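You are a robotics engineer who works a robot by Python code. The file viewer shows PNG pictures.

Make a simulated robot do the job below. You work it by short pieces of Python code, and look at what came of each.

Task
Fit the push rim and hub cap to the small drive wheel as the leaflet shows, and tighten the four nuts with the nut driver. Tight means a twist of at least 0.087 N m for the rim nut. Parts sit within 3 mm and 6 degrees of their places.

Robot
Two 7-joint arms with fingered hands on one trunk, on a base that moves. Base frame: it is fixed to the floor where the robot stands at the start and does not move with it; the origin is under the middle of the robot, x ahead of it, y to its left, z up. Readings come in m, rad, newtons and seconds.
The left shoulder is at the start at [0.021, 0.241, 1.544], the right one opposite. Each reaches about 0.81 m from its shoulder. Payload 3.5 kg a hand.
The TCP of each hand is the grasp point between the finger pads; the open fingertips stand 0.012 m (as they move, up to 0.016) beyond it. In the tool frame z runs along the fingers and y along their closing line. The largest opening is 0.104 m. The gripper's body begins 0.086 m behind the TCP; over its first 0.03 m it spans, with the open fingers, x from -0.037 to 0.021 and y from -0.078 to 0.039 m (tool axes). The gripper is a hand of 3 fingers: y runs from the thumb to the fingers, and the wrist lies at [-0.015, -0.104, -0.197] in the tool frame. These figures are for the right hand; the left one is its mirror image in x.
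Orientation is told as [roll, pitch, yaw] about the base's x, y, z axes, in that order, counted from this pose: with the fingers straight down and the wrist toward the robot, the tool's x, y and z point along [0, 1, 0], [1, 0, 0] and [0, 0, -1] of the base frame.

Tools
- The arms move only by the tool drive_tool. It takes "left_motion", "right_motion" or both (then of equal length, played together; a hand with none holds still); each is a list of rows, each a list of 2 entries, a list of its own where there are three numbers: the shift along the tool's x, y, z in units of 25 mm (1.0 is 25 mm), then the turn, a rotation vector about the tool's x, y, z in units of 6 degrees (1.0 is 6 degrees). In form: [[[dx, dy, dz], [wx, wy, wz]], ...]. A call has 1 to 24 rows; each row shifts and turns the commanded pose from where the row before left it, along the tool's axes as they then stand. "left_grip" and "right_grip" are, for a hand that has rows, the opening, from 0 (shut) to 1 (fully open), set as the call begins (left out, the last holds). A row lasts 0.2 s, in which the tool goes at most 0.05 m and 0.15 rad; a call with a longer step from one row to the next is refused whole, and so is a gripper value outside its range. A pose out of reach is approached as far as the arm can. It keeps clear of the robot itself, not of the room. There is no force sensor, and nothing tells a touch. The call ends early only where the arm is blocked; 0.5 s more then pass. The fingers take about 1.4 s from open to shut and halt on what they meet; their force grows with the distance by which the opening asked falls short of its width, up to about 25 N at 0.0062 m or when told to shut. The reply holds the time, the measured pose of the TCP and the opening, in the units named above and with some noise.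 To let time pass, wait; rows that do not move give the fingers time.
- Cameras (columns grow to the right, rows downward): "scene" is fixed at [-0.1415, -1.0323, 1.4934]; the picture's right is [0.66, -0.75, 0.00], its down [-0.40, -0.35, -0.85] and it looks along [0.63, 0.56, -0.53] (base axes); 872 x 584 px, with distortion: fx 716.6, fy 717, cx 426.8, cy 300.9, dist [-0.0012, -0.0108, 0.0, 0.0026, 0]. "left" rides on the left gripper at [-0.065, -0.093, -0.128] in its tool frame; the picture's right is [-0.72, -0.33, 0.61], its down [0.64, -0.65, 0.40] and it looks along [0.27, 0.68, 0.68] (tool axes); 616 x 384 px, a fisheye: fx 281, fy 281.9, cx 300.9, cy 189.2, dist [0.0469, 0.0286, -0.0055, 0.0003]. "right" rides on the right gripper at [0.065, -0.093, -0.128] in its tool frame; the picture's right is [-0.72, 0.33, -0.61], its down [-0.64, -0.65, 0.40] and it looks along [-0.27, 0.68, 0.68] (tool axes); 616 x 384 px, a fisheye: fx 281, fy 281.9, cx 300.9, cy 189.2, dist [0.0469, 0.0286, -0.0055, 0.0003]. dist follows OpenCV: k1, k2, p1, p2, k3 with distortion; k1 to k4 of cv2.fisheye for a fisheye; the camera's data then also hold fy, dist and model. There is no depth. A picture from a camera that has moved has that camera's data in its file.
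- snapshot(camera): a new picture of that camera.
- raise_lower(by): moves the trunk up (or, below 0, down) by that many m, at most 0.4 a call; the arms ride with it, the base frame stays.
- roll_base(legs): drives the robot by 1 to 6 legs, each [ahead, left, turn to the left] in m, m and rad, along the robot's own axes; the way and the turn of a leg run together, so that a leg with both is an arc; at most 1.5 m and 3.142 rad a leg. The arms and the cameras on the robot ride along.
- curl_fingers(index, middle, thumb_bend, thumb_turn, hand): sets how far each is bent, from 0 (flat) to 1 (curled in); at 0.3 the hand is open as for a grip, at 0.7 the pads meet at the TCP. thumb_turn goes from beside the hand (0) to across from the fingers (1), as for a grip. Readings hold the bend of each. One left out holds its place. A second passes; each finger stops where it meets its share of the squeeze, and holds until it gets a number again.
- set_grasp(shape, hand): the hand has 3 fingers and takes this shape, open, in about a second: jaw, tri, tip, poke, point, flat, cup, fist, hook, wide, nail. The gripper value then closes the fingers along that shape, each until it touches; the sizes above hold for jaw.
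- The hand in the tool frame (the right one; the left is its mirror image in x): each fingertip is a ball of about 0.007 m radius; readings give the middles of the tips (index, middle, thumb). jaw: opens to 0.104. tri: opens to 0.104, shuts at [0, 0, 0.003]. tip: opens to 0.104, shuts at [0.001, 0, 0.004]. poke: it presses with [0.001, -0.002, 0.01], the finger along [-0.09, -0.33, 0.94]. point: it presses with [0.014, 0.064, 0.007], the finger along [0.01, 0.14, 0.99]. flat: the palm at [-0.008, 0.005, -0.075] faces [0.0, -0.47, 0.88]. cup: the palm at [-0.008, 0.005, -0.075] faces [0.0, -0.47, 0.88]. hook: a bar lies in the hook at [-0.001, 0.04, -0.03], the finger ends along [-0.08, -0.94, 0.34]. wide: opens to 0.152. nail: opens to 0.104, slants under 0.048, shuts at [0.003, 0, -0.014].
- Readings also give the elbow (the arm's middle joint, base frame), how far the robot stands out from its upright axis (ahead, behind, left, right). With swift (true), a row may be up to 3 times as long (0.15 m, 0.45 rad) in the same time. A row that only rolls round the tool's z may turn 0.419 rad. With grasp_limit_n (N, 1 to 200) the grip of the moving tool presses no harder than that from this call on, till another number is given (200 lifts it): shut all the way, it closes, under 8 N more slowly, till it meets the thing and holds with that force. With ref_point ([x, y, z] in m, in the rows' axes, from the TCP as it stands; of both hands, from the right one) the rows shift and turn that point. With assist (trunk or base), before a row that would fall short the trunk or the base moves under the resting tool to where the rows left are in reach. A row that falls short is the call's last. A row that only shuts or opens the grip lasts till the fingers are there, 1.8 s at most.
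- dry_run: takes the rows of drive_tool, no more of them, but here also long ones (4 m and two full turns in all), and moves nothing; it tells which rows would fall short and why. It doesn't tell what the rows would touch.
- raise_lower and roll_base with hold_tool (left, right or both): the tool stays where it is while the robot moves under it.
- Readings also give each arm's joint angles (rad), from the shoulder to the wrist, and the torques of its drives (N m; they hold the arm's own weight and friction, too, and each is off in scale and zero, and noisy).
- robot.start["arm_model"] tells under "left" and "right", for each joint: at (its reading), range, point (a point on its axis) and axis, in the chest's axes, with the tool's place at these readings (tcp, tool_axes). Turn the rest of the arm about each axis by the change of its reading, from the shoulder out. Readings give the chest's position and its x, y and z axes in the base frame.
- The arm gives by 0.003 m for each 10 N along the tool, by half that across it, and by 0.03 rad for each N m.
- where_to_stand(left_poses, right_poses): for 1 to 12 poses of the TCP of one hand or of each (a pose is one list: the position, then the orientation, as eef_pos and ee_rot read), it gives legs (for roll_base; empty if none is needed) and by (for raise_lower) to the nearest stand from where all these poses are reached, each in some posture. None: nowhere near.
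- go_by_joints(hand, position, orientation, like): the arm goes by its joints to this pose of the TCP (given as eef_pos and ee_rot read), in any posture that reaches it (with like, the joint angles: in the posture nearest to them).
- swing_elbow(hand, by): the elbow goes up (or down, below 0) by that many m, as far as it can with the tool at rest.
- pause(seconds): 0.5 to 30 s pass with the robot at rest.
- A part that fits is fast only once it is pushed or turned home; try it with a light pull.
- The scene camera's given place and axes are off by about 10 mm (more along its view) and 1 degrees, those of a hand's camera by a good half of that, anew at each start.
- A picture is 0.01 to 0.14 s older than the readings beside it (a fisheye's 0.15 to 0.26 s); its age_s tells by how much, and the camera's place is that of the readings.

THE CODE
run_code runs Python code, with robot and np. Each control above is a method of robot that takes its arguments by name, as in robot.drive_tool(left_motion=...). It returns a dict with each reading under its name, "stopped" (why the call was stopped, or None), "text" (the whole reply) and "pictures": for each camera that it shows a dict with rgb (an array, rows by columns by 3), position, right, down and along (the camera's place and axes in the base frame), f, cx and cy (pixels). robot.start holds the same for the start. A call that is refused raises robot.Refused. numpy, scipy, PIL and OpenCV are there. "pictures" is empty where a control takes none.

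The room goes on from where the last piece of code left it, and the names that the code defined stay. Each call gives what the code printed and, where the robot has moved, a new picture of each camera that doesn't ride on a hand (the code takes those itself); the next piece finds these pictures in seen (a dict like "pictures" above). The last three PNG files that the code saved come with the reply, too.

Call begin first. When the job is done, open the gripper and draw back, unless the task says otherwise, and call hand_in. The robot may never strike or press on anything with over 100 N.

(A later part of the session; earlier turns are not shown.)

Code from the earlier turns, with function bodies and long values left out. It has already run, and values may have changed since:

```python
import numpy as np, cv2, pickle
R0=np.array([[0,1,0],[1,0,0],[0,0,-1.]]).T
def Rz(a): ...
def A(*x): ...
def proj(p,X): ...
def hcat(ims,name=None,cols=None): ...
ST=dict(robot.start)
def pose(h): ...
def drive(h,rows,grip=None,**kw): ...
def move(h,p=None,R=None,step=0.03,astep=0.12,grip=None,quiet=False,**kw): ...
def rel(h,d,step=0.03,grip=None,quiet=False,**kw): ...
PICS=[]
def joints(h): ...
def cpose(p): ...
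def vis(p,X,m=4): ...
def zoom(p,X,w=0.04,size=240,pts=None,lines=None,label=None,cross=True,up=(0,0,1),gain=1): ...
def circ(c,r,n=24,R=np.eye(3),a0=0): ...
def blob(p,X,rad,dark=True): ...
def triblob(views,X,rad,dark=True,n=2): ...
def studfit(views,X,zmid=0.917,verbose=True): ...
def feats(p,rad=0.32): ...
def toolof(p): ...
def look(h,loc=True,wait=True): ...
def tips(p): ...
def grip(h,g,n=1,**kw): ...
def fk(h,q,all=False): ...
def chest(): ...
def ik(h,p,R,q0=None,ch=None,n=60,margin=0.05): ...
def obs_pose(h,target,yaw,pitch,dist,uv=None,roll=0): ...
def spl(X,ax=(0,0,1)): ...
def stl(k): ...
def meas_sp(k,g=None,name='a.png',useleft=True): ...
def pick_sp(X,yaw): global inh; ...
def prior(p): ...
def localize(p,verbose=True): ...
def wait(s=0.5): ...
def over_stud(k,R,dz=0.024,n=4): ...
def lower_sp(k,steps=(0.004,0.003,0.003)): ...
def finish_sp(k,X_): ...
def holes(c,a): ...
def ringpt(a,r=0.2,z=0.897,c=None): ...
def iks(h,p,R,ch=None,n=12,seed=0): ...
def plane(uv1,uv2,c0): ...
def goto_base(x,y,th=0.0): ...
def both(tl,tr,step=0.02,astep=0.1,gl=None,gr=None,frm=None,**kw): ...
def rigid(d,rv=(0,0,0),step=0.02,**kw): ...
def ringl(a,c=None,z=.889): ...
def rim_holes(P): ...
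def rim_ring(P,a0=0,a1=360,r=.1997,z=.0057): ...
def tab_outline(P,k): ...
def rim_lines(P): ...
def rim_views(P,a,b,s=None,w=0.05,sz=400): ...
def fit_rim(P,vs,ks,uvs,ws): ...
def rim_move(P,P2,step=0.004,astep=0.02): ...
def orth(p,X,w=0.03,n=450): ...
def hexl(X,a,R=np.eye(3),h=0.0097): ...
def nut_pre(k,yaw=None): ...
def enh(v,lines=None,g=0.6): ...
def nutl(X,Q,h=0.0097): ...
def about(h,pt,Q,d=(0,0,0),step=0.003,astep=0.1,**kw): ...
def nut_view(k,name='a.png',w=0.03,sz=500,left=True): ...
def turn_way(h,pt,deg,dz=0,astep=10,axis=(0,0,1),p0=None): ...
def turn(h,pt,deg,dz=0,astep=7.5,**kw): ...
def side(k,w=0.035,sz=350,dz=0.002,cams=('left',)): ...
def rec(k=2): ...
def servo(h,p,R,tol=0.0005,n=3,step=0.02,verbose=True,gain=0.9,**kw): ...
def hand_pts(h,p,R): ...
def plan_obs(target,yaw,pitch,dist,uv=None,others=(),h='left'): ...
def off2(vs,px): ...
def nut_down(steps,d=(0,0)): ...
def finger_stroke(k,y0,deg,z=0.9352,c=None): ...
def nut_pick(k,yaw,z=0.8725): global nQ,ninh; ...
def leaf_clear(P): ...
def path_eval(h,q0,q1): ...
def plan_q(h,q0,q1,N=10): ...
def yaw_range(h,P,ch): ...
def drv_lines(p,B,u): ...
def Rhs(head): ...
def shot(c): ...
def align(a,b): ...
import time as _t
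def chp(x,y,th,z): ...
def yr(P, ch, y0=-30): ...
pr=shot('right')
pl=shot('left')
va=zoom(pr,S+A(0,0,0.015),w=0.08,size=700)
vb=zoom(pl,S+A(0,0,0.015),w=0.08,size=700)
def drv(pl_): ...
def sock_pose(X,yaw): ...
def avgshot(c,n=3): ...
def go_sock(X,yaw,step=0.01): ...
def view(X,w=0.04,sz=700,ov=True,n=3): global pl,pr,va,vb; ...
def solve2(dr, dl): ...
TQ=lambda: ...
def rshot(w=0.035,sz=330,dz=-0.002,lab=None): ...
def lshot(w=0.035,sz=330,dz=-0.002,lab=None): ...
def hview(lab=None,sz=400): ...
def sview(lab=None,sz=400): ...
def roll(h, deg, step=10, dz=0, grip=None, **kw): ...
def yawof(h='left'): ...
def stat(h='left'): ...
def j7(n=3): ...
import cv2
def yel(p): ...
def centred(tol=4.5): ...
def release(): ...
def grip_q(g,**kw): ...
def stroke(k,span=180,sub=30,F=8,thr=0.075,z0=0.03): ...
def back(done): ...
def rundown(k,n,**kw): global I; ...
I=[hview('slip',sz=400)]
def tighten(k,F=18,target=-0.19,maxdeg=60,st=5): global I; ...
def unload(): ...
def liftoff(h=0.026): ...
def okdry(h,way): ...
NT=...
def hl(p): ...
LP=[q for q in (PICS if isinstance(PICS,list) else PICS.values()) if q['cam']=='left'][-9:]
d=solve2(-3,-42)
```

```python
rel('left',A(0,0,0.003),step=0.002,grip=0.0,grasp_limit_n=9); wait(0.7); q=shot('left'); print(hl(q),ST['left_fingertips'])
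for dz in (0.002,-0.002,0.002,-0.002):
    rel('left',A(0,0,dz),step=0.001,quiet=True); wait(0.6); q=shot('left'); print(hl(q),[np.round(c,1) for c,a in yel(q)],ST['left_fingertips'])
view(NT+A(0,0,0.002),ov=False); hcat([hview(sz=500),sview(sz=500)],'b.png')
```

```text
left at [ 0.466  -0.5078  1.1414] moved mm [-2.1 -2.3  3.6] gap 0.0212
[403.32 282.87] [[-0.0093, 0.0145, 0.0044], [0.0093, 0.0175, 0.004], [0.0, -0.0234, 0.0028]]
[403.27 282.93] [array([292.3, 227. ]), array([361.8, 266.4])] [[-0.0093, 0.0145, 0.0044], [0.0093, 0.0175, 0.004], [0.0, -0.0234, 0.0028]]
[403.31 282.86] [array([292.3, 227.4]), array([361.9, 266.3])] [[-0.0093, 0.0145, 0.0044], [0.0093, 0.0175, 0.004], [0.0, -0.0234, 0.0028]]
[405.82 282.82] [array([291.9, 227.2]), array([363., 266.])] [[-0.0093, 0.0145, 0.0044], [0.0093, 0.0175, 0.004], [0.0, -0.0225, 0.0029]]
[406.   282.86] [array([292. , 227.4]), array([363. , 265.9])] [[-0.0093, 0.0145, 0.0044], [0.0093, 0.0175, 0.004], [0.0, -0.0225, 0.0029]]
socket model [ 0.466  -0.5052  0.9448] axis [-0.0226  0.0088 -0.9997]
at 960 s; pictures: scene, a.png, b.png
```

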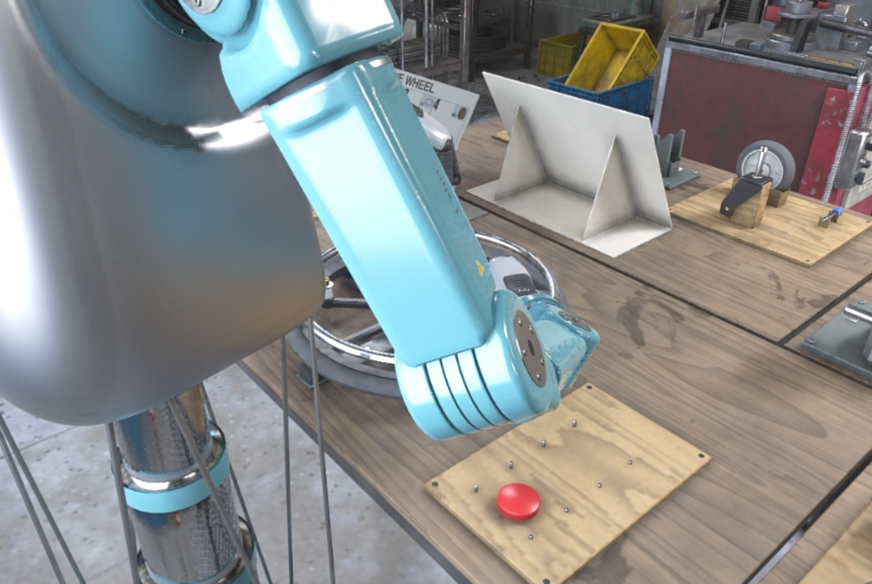

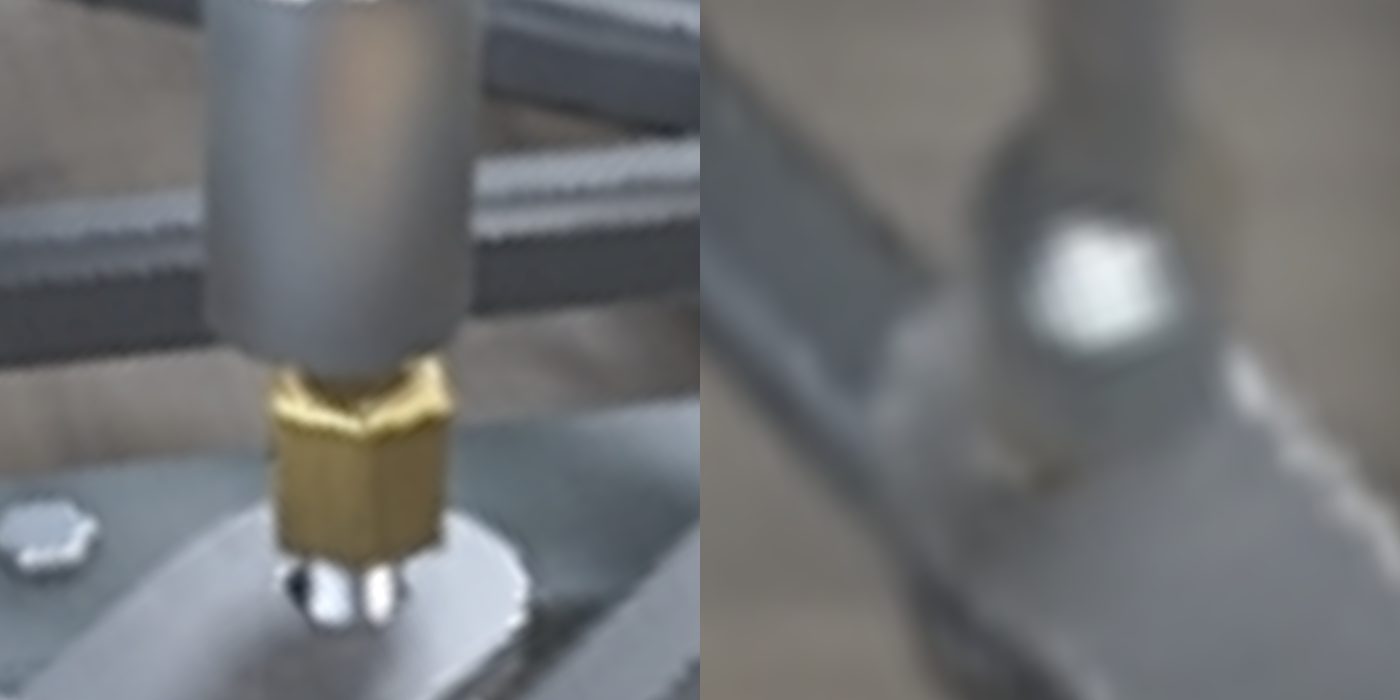

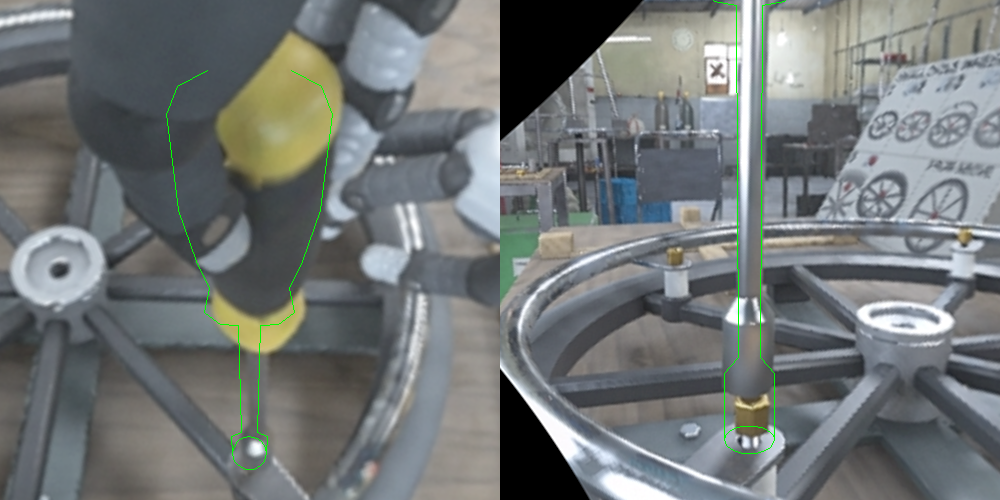

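```python
d=solve2(-21,41); print(d)
rel('left',-d+A(0,0,-0.0025),step=0.001)
wait(0.7); print(stat())
view(NT+A(0,0,0.002),ov=False); print(hl(pl))
```

```text
[-0.0022 -0.0021  0.    ]
left at [ 0.4683 -0.5043  1.1376] moved mm [-0.4  3.7 -4.5] gap 0.0216
yaw -44.1 p [ 0.4684 -0.5043  1.1376] tilt [-0.54  0.6 ] gap 0.0226 tq [11.8  -1.18  6.66  0.78 -0.56  0.26  0.03]
socket model [ 0.467  -0.5029  0.9407] axis [-0.0229  0.008  -0.9997]
[406.8  280.16]
at 962 s; pictures: scene, a.png
```

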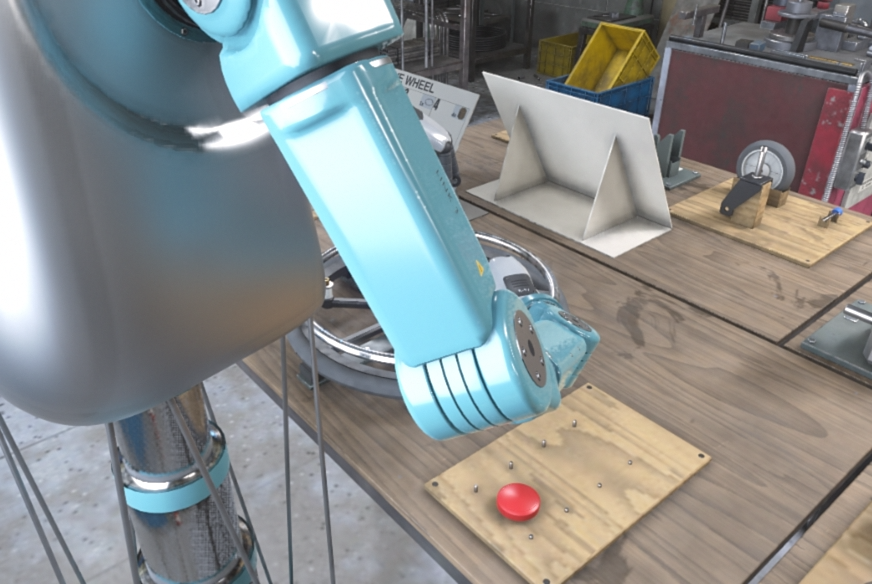

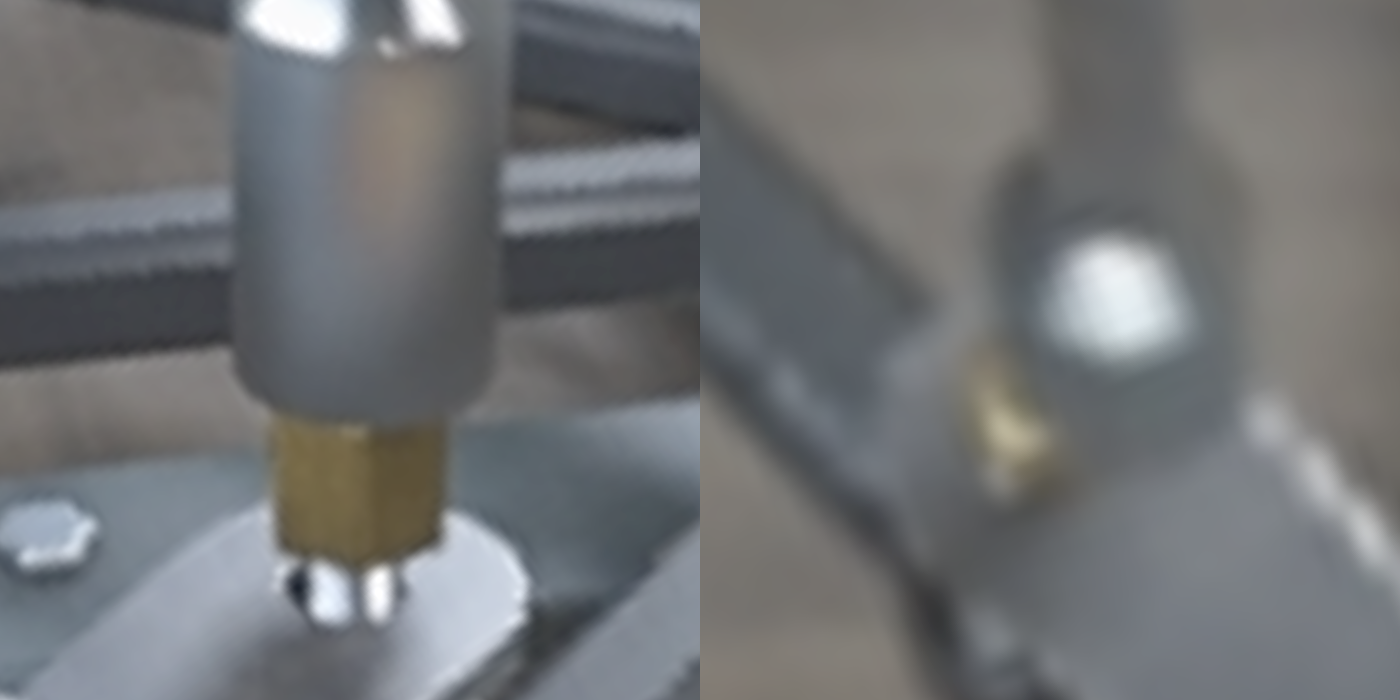

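```python
def v_rgb(v): return np.array(v['im']).astype(np.float32)
def set_tmpl(x0,x1,y0,y1,cx):
    global TM,TMx,TMy
    TM=v_rgb(va)[y0:y1,x0:x1].copy(); TMx=cx-x0; TMy=y0
def meas(nr,nl,X=None):
    global pr,pl,va,vb
    pr=shot('right'); pl=shot('left'); X=NT+A(0,0,0.002)
    va=zoom(pr,X,w=0.04,size=700); vb=zoom(pl,X,w=0.04,size=700)
    r=cv2.matchTemplate(v_rgb(va),TM,cv2.TM_CCOEFF_NORMED); _,mx,_,loc=cv2.minMaxLoc(r)
    b=v_rgb(vb).min(2)[100:430,200:520]; g=np.clip(b-(b.max()*0.6+np.median(b)*0.4),0,None); xx=np.arange(200,520)[None]
    hx=(g*xx).sum()/g.sum()
    return loc[0]+TMx-nr, hx-nl, loc[1]-TMy, mx
def centre_loop(nr,nl,zs,n=8,tol=9):
    for i in range(n):
        dr,dl,dy,mx=meas(nr,nl); z=drv(pl)[2][2]
        print(f'dr {dr:.0f} dl {dl:.0f} dy {dy} m {mx:.2f} z {z:.4f}',hl(pl),ST['left_finger_gap'],TQ())
        if abs(dr)<tol and abs(dl)<tol and abs(z-zs)<0.0009: return True
        if mx<0.6: return False
        d=solve2(dr,dl); d=np.clip(d,-0.005,0.005)
        rel('left',-d*0.9+A(0,0,np.clip(zs-z,-0.004,0.004)),step=0.001,quiet=True); wait(0.6)
    return False
set_tmpl(245,490,10,330,365)
print(meas(361,361))
rel('left',A(0,0,0.001),step=0.001,quiet=True); wait(0.6)
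ok=centre_loop(361,361,0.9415); print(ok)
hcat([enh(va,None,0.8),enh(vb,None,0.8)],'a.png')
```

```text
(4, np.float64(59.39536745521201), 0, 0.999077558517456)
dr 13 dl 50 dy -10 m 0.74 z 0.9430 [406.48 280.57] 0.0226 [11.75 -1.15  6.6   0.78 -0.55  0.27  0.04]
dr -11 dl -4 dy -10 m 0.98 z 0.9406 [406.36 280.4 ] 0.0225 [11.78 -1.71  6.63  0.78 -0.54  0.28  0.04]
dr 28 dl -38 dy -10 m 0.57 z 0.9415 [405.02 282.35] 0.0218 [11.77 -1.01  6.63  0.85 -0.57  0.28  0.03]
False
at 966 s; pictures: scene, a.png
```

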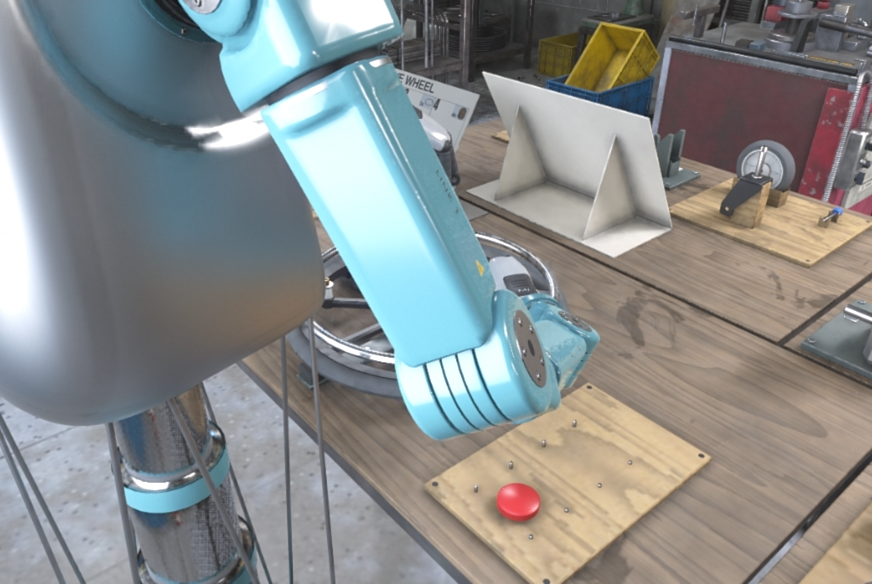

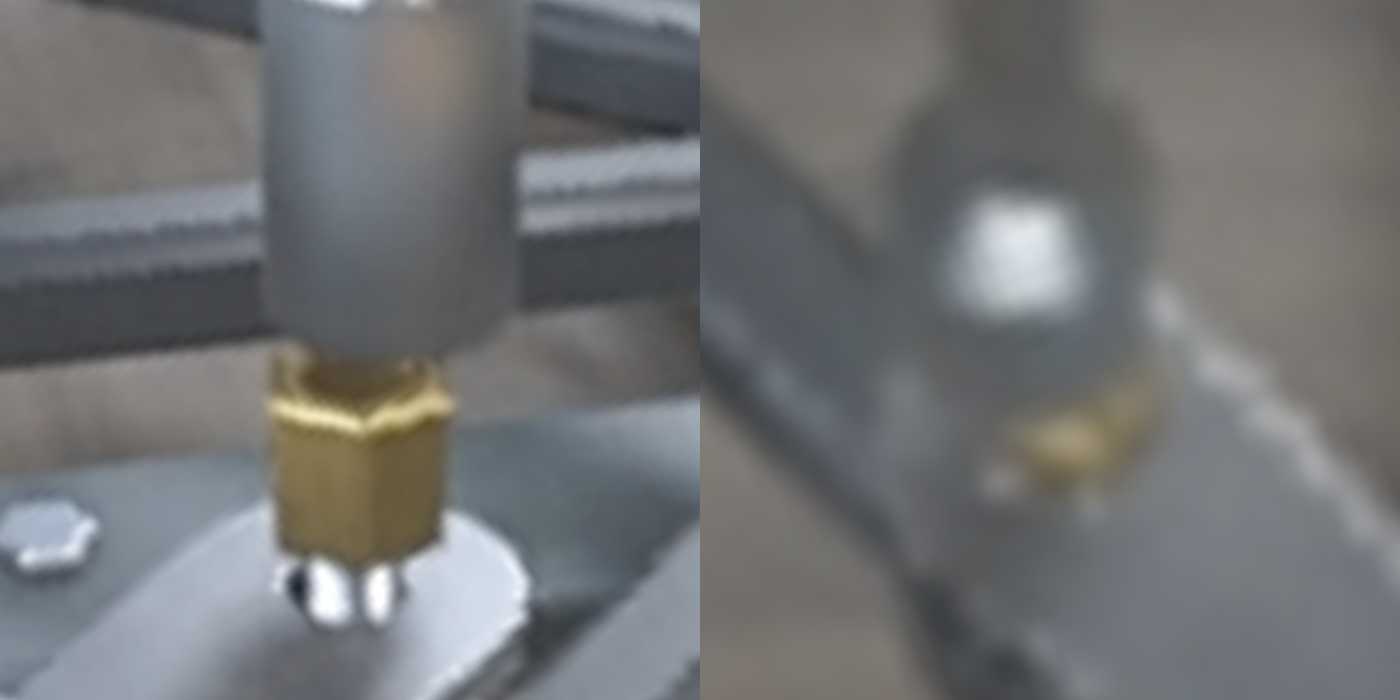

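```python
set_tmpl(275,510,120,300,394)
def meas(nr,nl,X=None):
    global pr,pl,va,vb
    pr=shot('right'); pl=shot('left'); X=NT+A(0,0,0.002)
    va=zoom(pr,X,w=0.04,size=700); vb=zoom(pl,X,w=0.04,size=700)
    r=cv2.matchTemplate(v_rgb(va)[max(0,TMy-30):TMy+TM.shape[0]+70],TM,cv2.TM_CCOEFF_NORMED); _,mx,_,loc=cv2.minMaxLoc(r)
    b=v_rgb(vb).min(2)[100:430,200:520]; g=np.clip(b-(b.max()*0.6+np.median(b)*0.4),0,None); xx=np.arange(200,520)[None]
    hx=(g*xx).sum()/g.sum()
    return loc[0]+TMx-nr, hx-nl, loc[1]-30, mx
def engage(nr,nl,zs,zc,n=10,tol=14):
    for i in range(n):
        dr,dl,dy,mx=meas(nr,nl); z=drv(pl)[2][2]
        print(f'dr {dr:.0f} dl {dl:.0f} dy {dy} m {mx:.2f} z {z:.4f}',hl(pl),ST['left_finger_gap'],TQ())
        if mx<0.6: return False
        d=solve2(dr,dl); d=np.clip(d,-0.005,0.005)
        if abs(dr)<tol and abs(dl)<tol and z<zs+0.0015:
            rel('left',-d*0.5+A(0,0,zc-z),step=0.002,quiet=True); wait(0.6)
            dr,dl,dy,mx=meas(nr,nl); z=drv(pl)[2][2]
            print(f'DOWN dr {dr:.0f} dl {dl:.0f} dy {dy} m {mx:.2f} z {z:.4f}',hl(pl),ST['left_finger_gap'],TQ())
            return True
        rel('left',-d*0.9+A(0,0,np.clip(zs-z,-0.004,0.004)),step=0.002,quiet=True); wait(0.6)
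    return False
ok=engage(361,361,0.9408,0.9372); print(ok)
hcat([enh(va,None,0.8),enh(vb,None,0.8)],'a.png')
```

```text
dr 33 dl -38 dy 0 m 1.00 z 0.9415 [405.01 282.34] 0.0218 [11.77 -1.01  6.63  0.85 -0.57  0.28  0.03]
dr -17 dl -21 dy 33 m 0.99 z 0.9411 [404.98 282.64] 0.0218 [11.84 -1.22  6.64  0.81 -0.56  0.28  0.03]
dr -6 dl -26 dy 35 m 0.99 z 0.9402 [404.19 283.24] 0.0217 [11.76 -0.84  6.62  0.83 -0.56  0.28  0.02]
dr -9 dl 14 dy 42 m 0.99 z 0.9425 [404.42 283.45] 0.0224 [11.7  -0.99  6.62  0.79 -0.57  0.28  0.03]
dr -3 dl -6 dy 42 m 0.99 z 0.9401 [404.8  283.59] 0.0224 [11.7  -1.23  6.68  0.84 -0.56  0.28  0.04]
DOWN dr 3 dl -2 dy 42 m 0.97 z 0.9374 [404.96 283.22] 0.0224 [11.81 -0.89  6.65  0.89 -0.56  0.27  0.02]
True
at 972 s; pictures: scene, a.png
```

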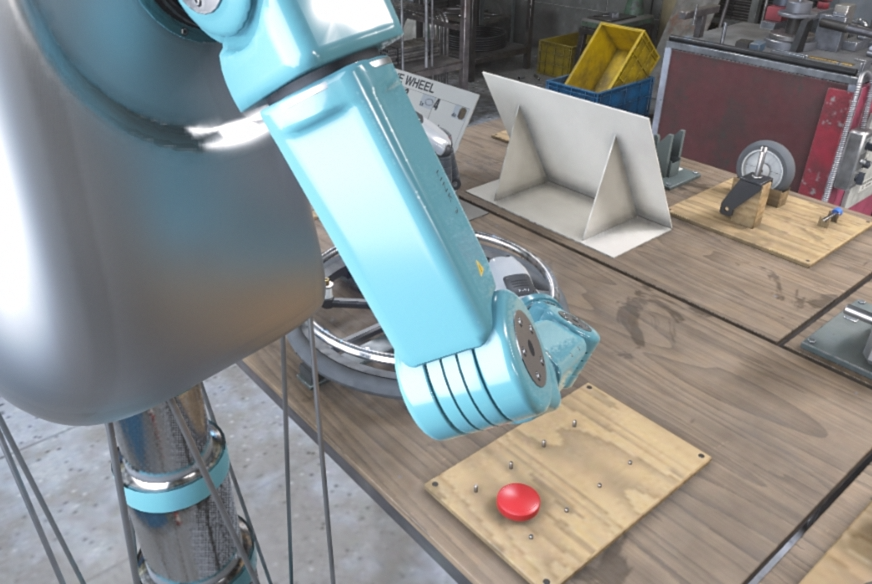

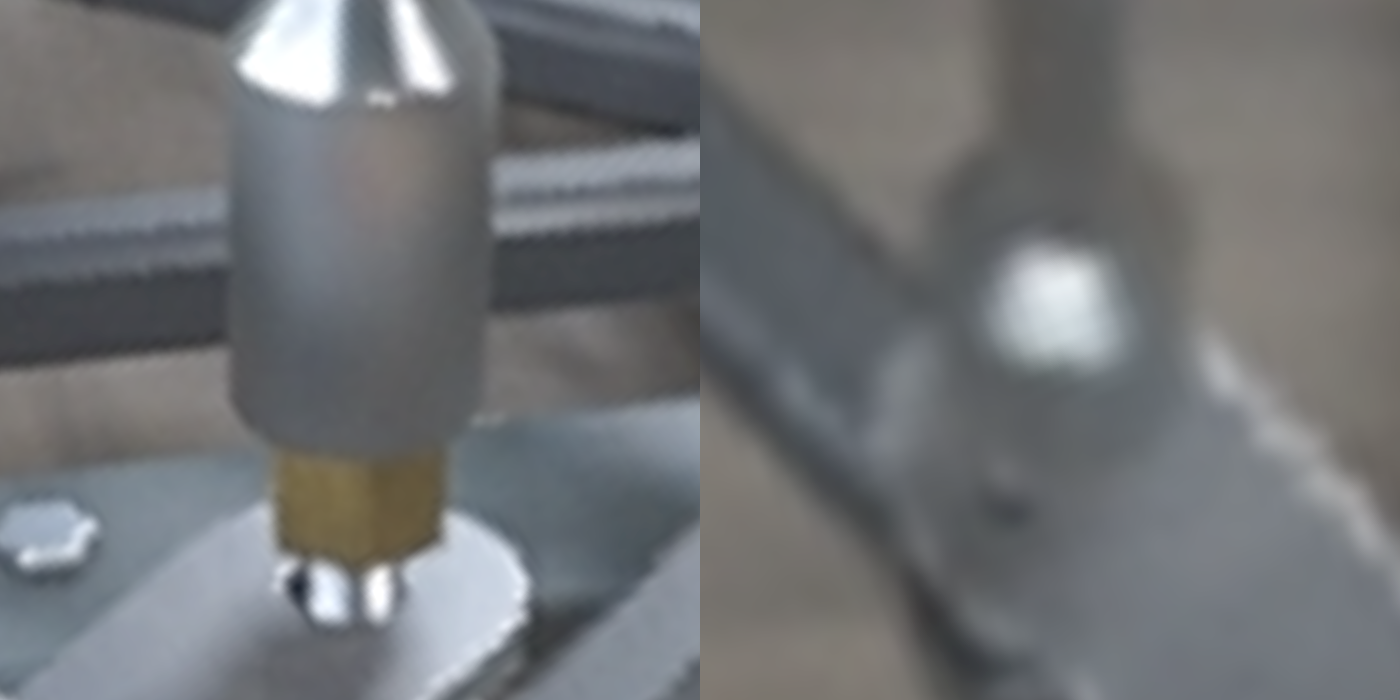

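```python
def bottom(maxd=0.014,st=0.002):
    global I
    base=np.array(ST['left_joint torques']); I=[]; d=0
    q,_,_=None,None,None
    while d<maxd:
        s=st if d<0.007 else 0.001
        rel('left',A(0,0,-s),step=0.001,quiet=True); wait(0.5); d+=s
        dt=np.array(ST['left_joint torques'])-base
        print(round(d*1000),np.round(pose('left')[0],4),np.round(dt,2))
        hit=dt[0]+dt[2]+dt[3]<-1.2
        if d>0.005 or hit: I.append(rshot(sz=300,dz=-0.006,lab=round(d*1000)))
        if hit: break
    I=I[-4:]; I.append(hview(sz=300)); I.append(sview(sz=300))
    hcat(I,'a.png',len(I))
bottom()
```

```text
2 [ 0.4685 -0.5056  1.1318] [ 0.08 -0.55 -0.03  0.07  0.    0.    0.01]
4 [ 0.4699 -0.5064  1.1306] [ 0.09 -0.35 -0.01  0.09  0.    0.    0.01]
6 [ 0.4697 -0.5056  1.1287] [-0.58 -0.67 -0.3  -0.23 -0.08  0.09  0.  ]
8 [ 0.4699 -0.5057  1.1263] [-0.01 -0.63 -0.04  0.12  0.01 -0.01  0.  ]
9 [ 0.47   -0.5066  1.1254] [-0.09 -0.61 -0.04  0.06  0.01 -0.02  0.01]
10 [ 0.4692 -0.5075  1.1241] [-0.27 -0.78 -0.4   0.    0.08 -0.06  0.  ]
11 [ 0.4691 -0.5076  1.1238] [-0.99 -0.13 -1.31 -0.13  0.25 -0.17 -0.02]
at 979 s; pictures: scene, a.png
```

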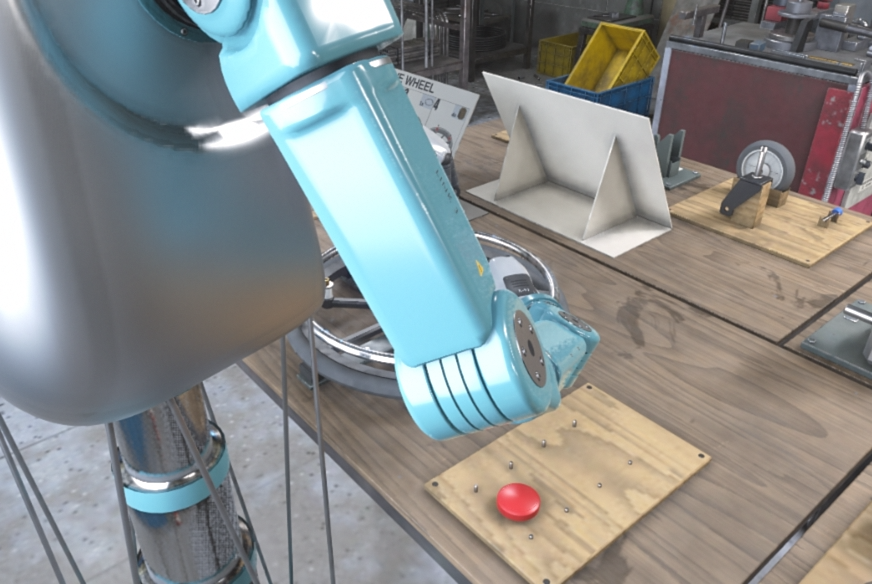

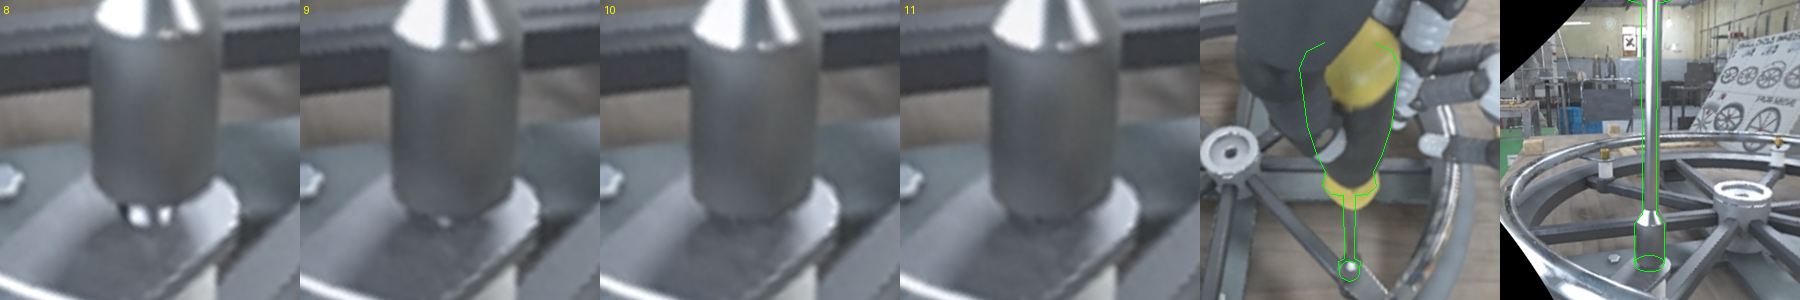

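```python
def recentre(yaw,z=None):
    p=shot('left'); t,R=toolof(p); p0,R0_=pose('left')
    move('left',A(NT[0],NT[1],t[2] if z is None else z)+(p0-t),Rz(yaw)@R0@R.T@R0_,step=0.002,astep=0.04); wait(0.5)
NT=A(0.4661,-0.5026,0.9395)
rel('left',A(-0.002,0.0015,0.001),step=0.001); release(); wait(0.6); print(centred(20))
recentre(-44,1.1225); print(stat(),centred(20))
I=[hview('rec',sz=300)]
res,done=stroke(2,span=121,sub=30.25)
if res=='ok':
    I.append(hview('end',sz=300)); joints('left'); back(180); I.append(hview('back',sz=300)); print(stat(),centred()); joints('left')
I.append(sview(sz=300)); I.append(rshot(sz=300,dz=-0.006))
hcat(I,'a.png',len(I))
```

```text
left at [ 0.4675 -0.5043  1.124 ] moved mm [-1.6  3.3  0.2] gap 0.0223
(np.True_, array([3.1, 1.3]))
left at [ 0.4632 -0.5037  1.1222] err mm [-1.4 -1.6 -0.6] deg [ 0.12  0.17 -0.02] gap 0.0594
yaw -44.0 p [ 0.4633 -0.5037  1.1221] tilt [-0.33  0.16] gap 0.0594 tq [11.45 -1.54  6.15  0.95 -0.47  0.22  0.01] (np.True_, array([-2.8, -0.1]))
c [-2.8 -0. ] gap 0.0232 0.0225 j7 [0.01, 0.07, 0.06, 0.0] total 121.0 ok
left q [1.3, -0.145, -1.653, 0.951, 2.009, -1.527, -1.836] tq [12.95, -2.65, 4.69, 0.26, 0.59, -0.31, 0.0] elbow [0.4259, -0.2591, 1.3811] chest [0.1268, -0.4282, 1.4646] base [0.1198, -0.4273, 0.003]
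yaw 15.0 p [ 0.4622 -0.5047  1.1228] tilt [-0.23 -0.24] gap 0.0589 tq [ 9.97 -4.3   5.04  2.08 -0.52 -0.1  -0.01] (np.True_, array([-2.2, -3.3]))
left q [0.976, -0.082, -1.564, 1.74, 0.361, -1.962, 1.862] tq [9.97, -4.3, 5.04, 2.08, -0.52, -0.1, -0.01] elbow [0.3914, -0.2383, 1.2928] chest [0.1258, -0.427, 1.4658] base [0.1198, -0.4273, 0.003]
at 998 s; pictures: scene, a.png
```

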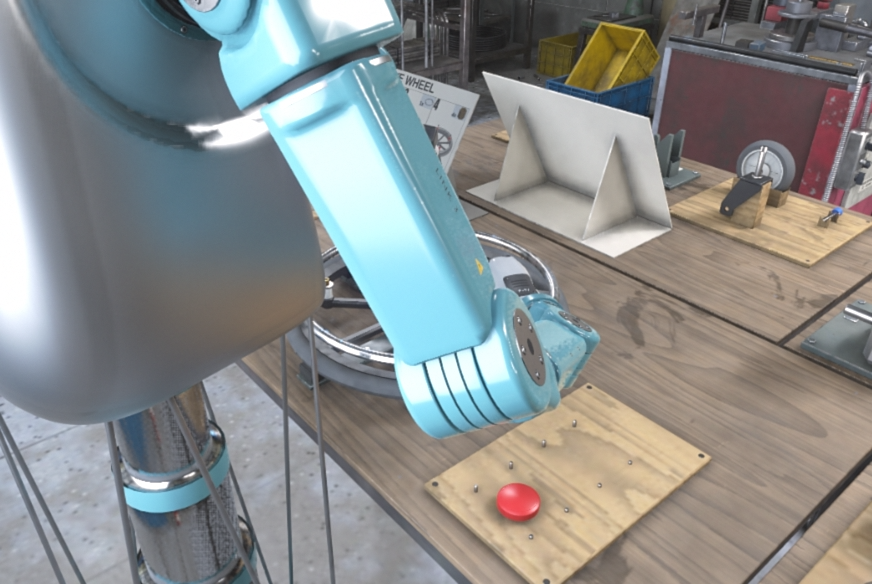

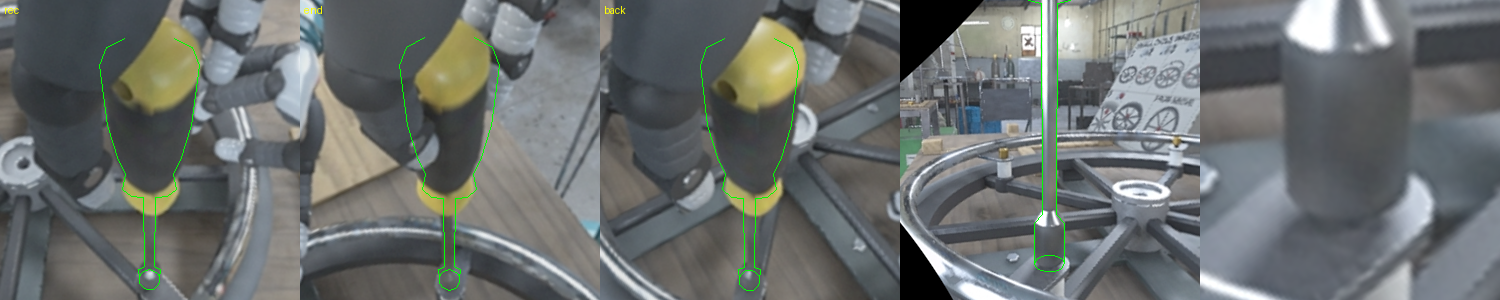

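```python
rel('left',A(0.0022,0.0016,0),step=0.001); wait(0.5); print(centred())
t0=_t.time(); res,done=rundown(2,5); print(_t.time()-t0)
```

```text
left at [ 0.4657 -0.502   1.1253] moved mm [3.5 2.7 2.5] gap 0.0589
(np.True_, array([ 0.5, -0. ]))
c [ 0.5 -0.1] gap 0.0225 0.0229 j7 [0.02, -0.01, 0.08, 0.02, 0.06, 0.06] total 301.0 ok
c [ 1.2 -0.7] gap 0.0227 0.0222 j7 [0.02, 0.07, 0.07, 0.0, -0.01, -0.01] total 481.0 ok
c [ 1. -0.] gap 0.0211 0.0207 j7 [0.08, 0.0, -0.02, 0.03, 0.08, 0.05] total 661.0 ok
c [ 1.9 -0.7] gap 0.0247 0.0233 j7 [0.08, 0.01, -0.03, -0.01, 0.07, 0.06] total 841.0 ok
c [ 2.3 -1.2] gap 0.0213 0.0212 j7 [0.06, 0.01, 0.07, 0.01, 0.05, 0.07] total 1021.0 ok
yaw 14.8 p [ 0.4662 -0.5028  1.1227] tilt [-0.07 -0.2 ] gap 0.0598 tq [10.12 -3.82  4.93  2.21 -0.57 -0.1   0.  ]
176.98509979248047
at 1072 s; pictures: scene, a.png
```

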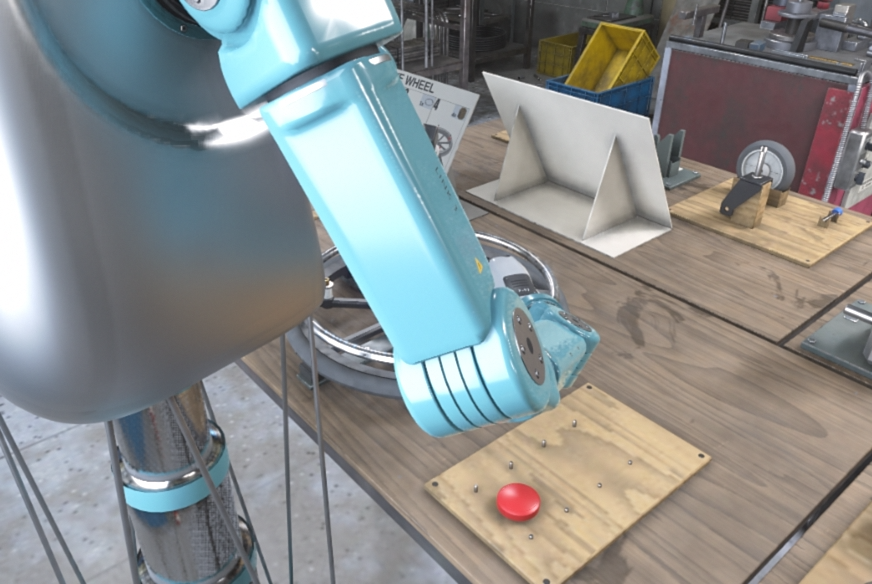

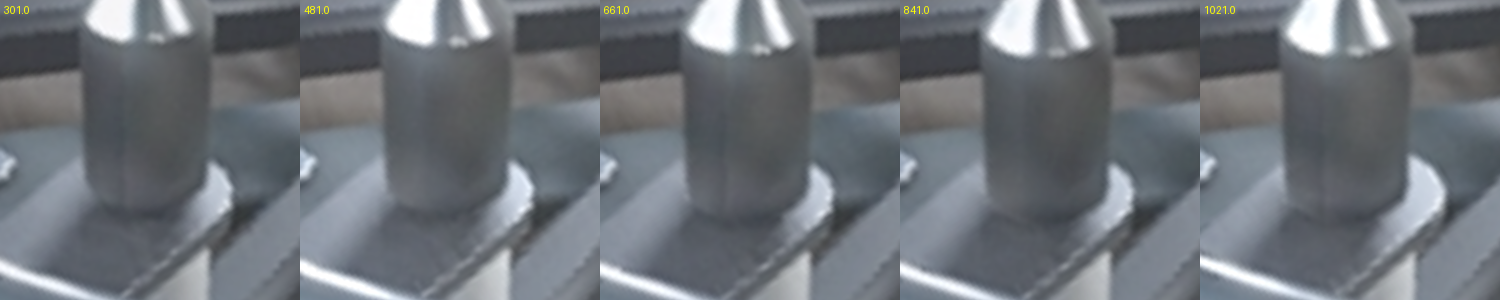

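```python
if res=='ok':
    t0=_t.time(); res,done=rundown(2,6); print(_t.time()-t0)
```

```text
c [1.7 0.8] gap 0.023 0.0225 j7 [0.03, 0.05, 0.0, -0.01, -0.01, 0.06] total 1201.0 ok
c [ 1.3 -0.5] gap 0.0216 0.0218 j7 [0.02, 0.09, 0.0, 0.0, 0.08, 0.0] total 1381.0 ok
c [ 1.6 -0.1] gap 0.0207 0.0208 j7 [0.0, 0.04, -0.01, 0.01, 0.07, 0.07] total 1561.0 ok
c [1.6 1.6] gap 0.0212 0.0214 j7 [0.07, -0.01, -0.04, 0.01, -0.04, -0.09] total 1741.0 torque
yaw -164.6 p [ 0.465  -0.5024  1.1232] tilt [-0.47 -0.25] gap 0.0214 tq [13.41 -1.66  4.79  0.32  0.28 -0.31 -0.1 ]
128.33813500404358
at 1125 s; pictures: scene, a.png
```

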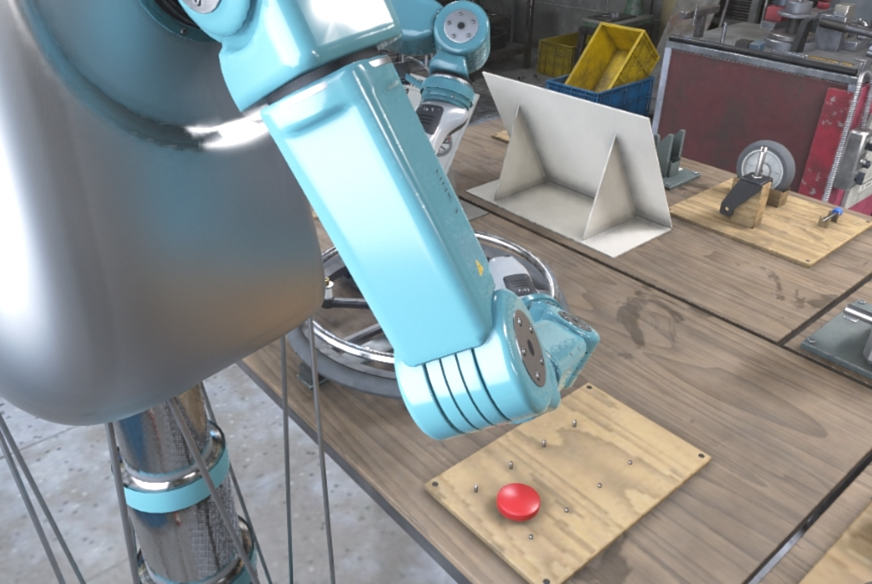

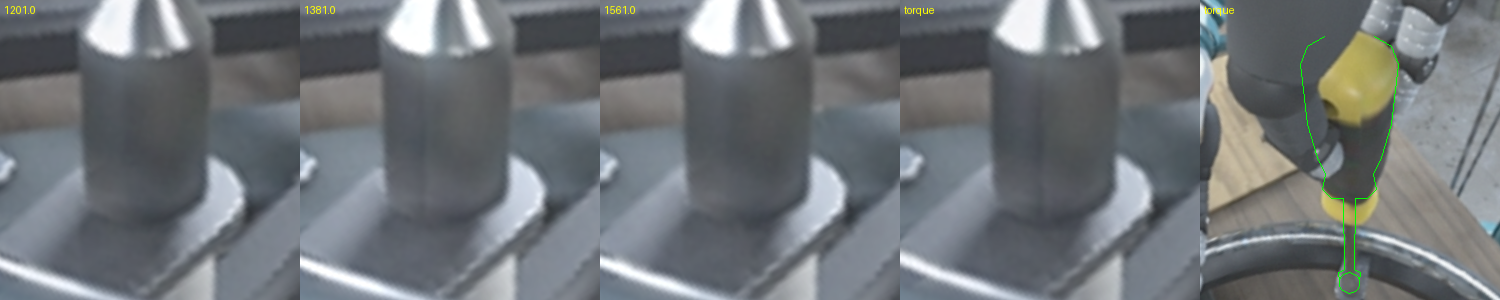

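```python
back(95); print(stat(),centred(),j7(2))
im0=hview('before',sz=300)
done=tighten(2)
hcat([im0]+I,'a.png',min(6,len(I)+1))
```

```text
yaw -70.0 p [ 0.4656 -0.5024  1.1233] tilt [-0.38  0.04] gap 0.0611 tq [11.77 -1.57  6.28  0.86 -0.12  0.51 -0.03] (np.True_, array([ 2.4, -0.1])) 0.015
yaw -70.0 p [ 0.4659 -0.5016  1.1231] tilt [-0.38  0.04] gap 0.0209 tq [12.19 -0.72  6.76  1.   -0.09  0.64 -0.01] 0.035
[(5, -0.015, 0.0208), (10, -0.085, 0.0211), (15, -0.105, 0.0206), (20, -0.115, 0.0206), (25, -0.135, 0.0206), (30, -0.125, 0.0206), (35, -0.155, 0.0206), (40, -0.16, 0.0206), (45, -0.165, 0.0208), (50, -0.155, 0.0211), (55, -0.185, 0.0207), (60, -0.215, 0.0207)]
yaw -129.4 p [ 0.4656 -0.503   1.1236] tilt [-0.49  0.03] gap 0.0207 tq [13.52 -0.58  5.93  0.31  0.16 -0.15 -0.22]
at 1156 s; pictures: scene, a.png
```

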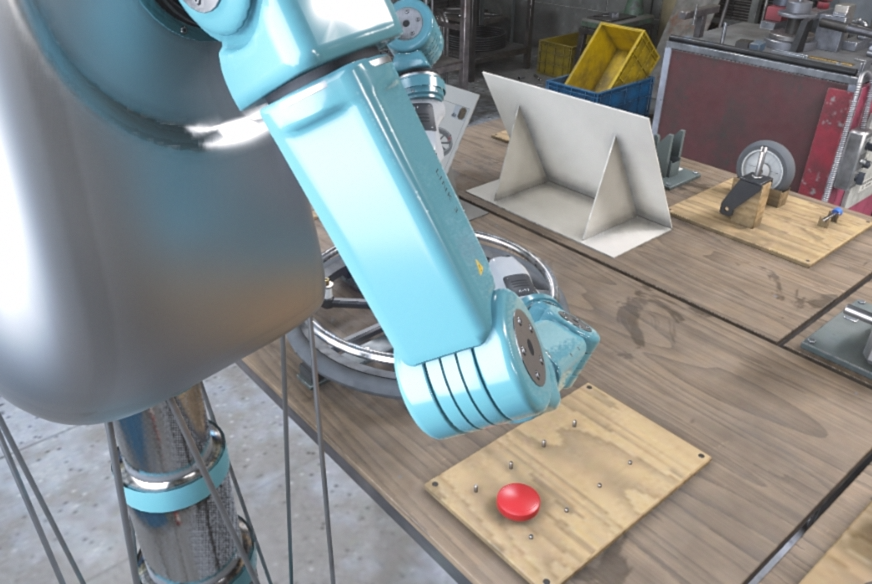

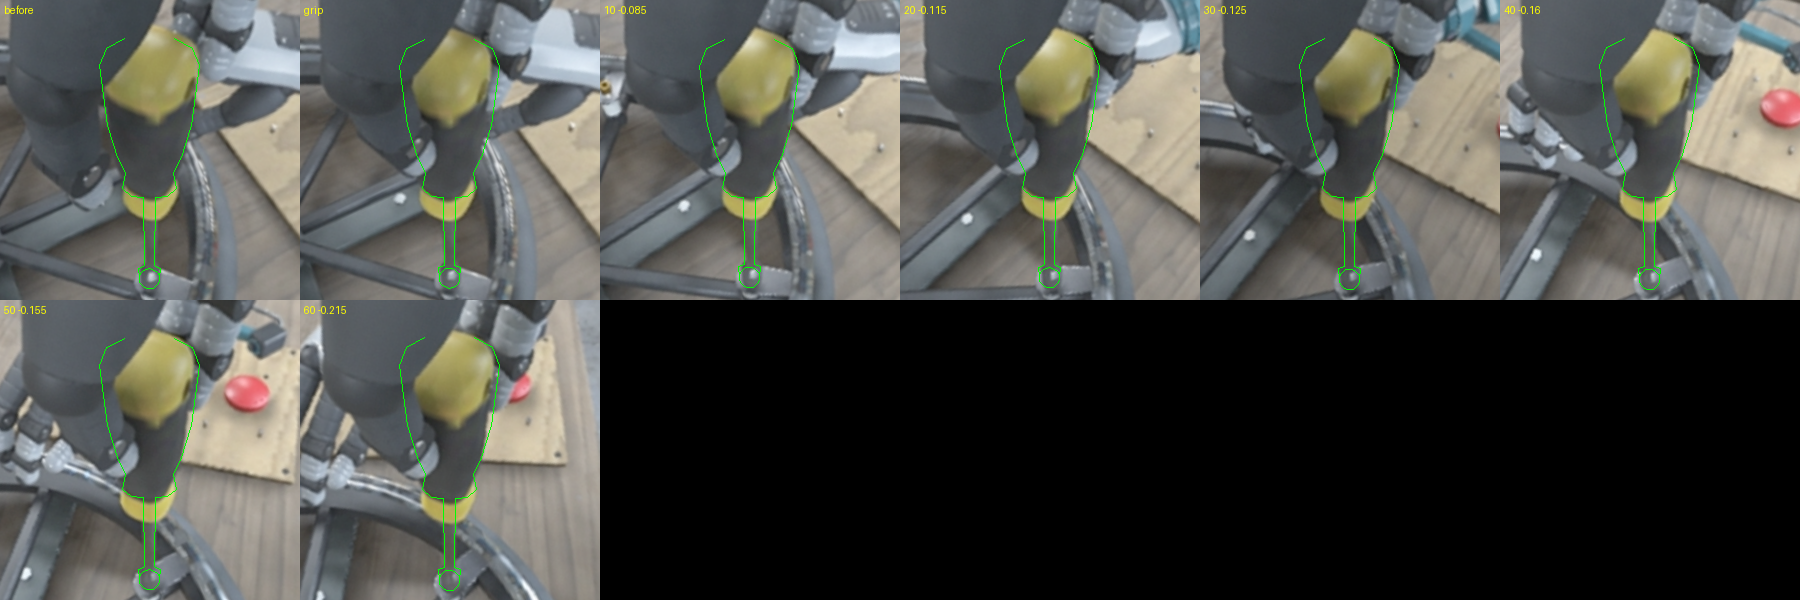

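```python
unload(); drive('left',[[[0,0,0.04],[0,0,0]]]); release(); wait(0.5); print(centred())
grip_q(0.0,grasp_limit_n=12); wait(0.5); print(stat(),ST['left_fingertips'])
liftoff()
view(NT+A(0,0,-0.002),w=0.06,ov=True)
```

```text
unwind -0.17; unwind -0.105; unwind -0.01; unwind 0.02; 
(np.True_, array([2.4, 1.5]))
yaw -120.1 p [ 0.4643 -0.5035  1.1225] tilt [-0.49 -0.05] gap 0.0258 tq [13.16 -1.73  6.36  0.74  0.51  0.24  0.04] [[-0.0094, 0.0189, 0.0043], [0.0092, 0.0176, 0.0042], [-0.0006, -0.0234, 0.0034]]
yaw -120.2 p [ 0.4657 -0.5024  1.1256] tilt [-0.52 -0.1 ] gap 0.0246 tq [12.99 -1.2   6.45  0.71  0.5   0.23  0.03]
yaw -120.3 p [ 0.4651 -0.5034  1.1298] tilt [-0.54 -0.02] gap 0.0246 tq [13.08 -1.54  6.53  0.59  0.49  0.22  0.03]
yaw -120.3 p [ 0.4646 -0.504   1.1364] tilt [-0.54 -0.02] gap 0.0246 tq [12.83 -1.77  6.61  0.68  0.54  0.28  0.03]
yaw -120.3 p [ 0.4655 -0.5034  1.1476] tilt [-0.54 -0.02] gap 0.0246 tq [13.06 -0.85  6.61  0.51  0.52  0.29  0.03]
socket model [ 0.4652 -0.5006  0.9512] axis [-0.0122  0.0101 -0.9999]
at 1174 s; pictures: scene, a.png
```

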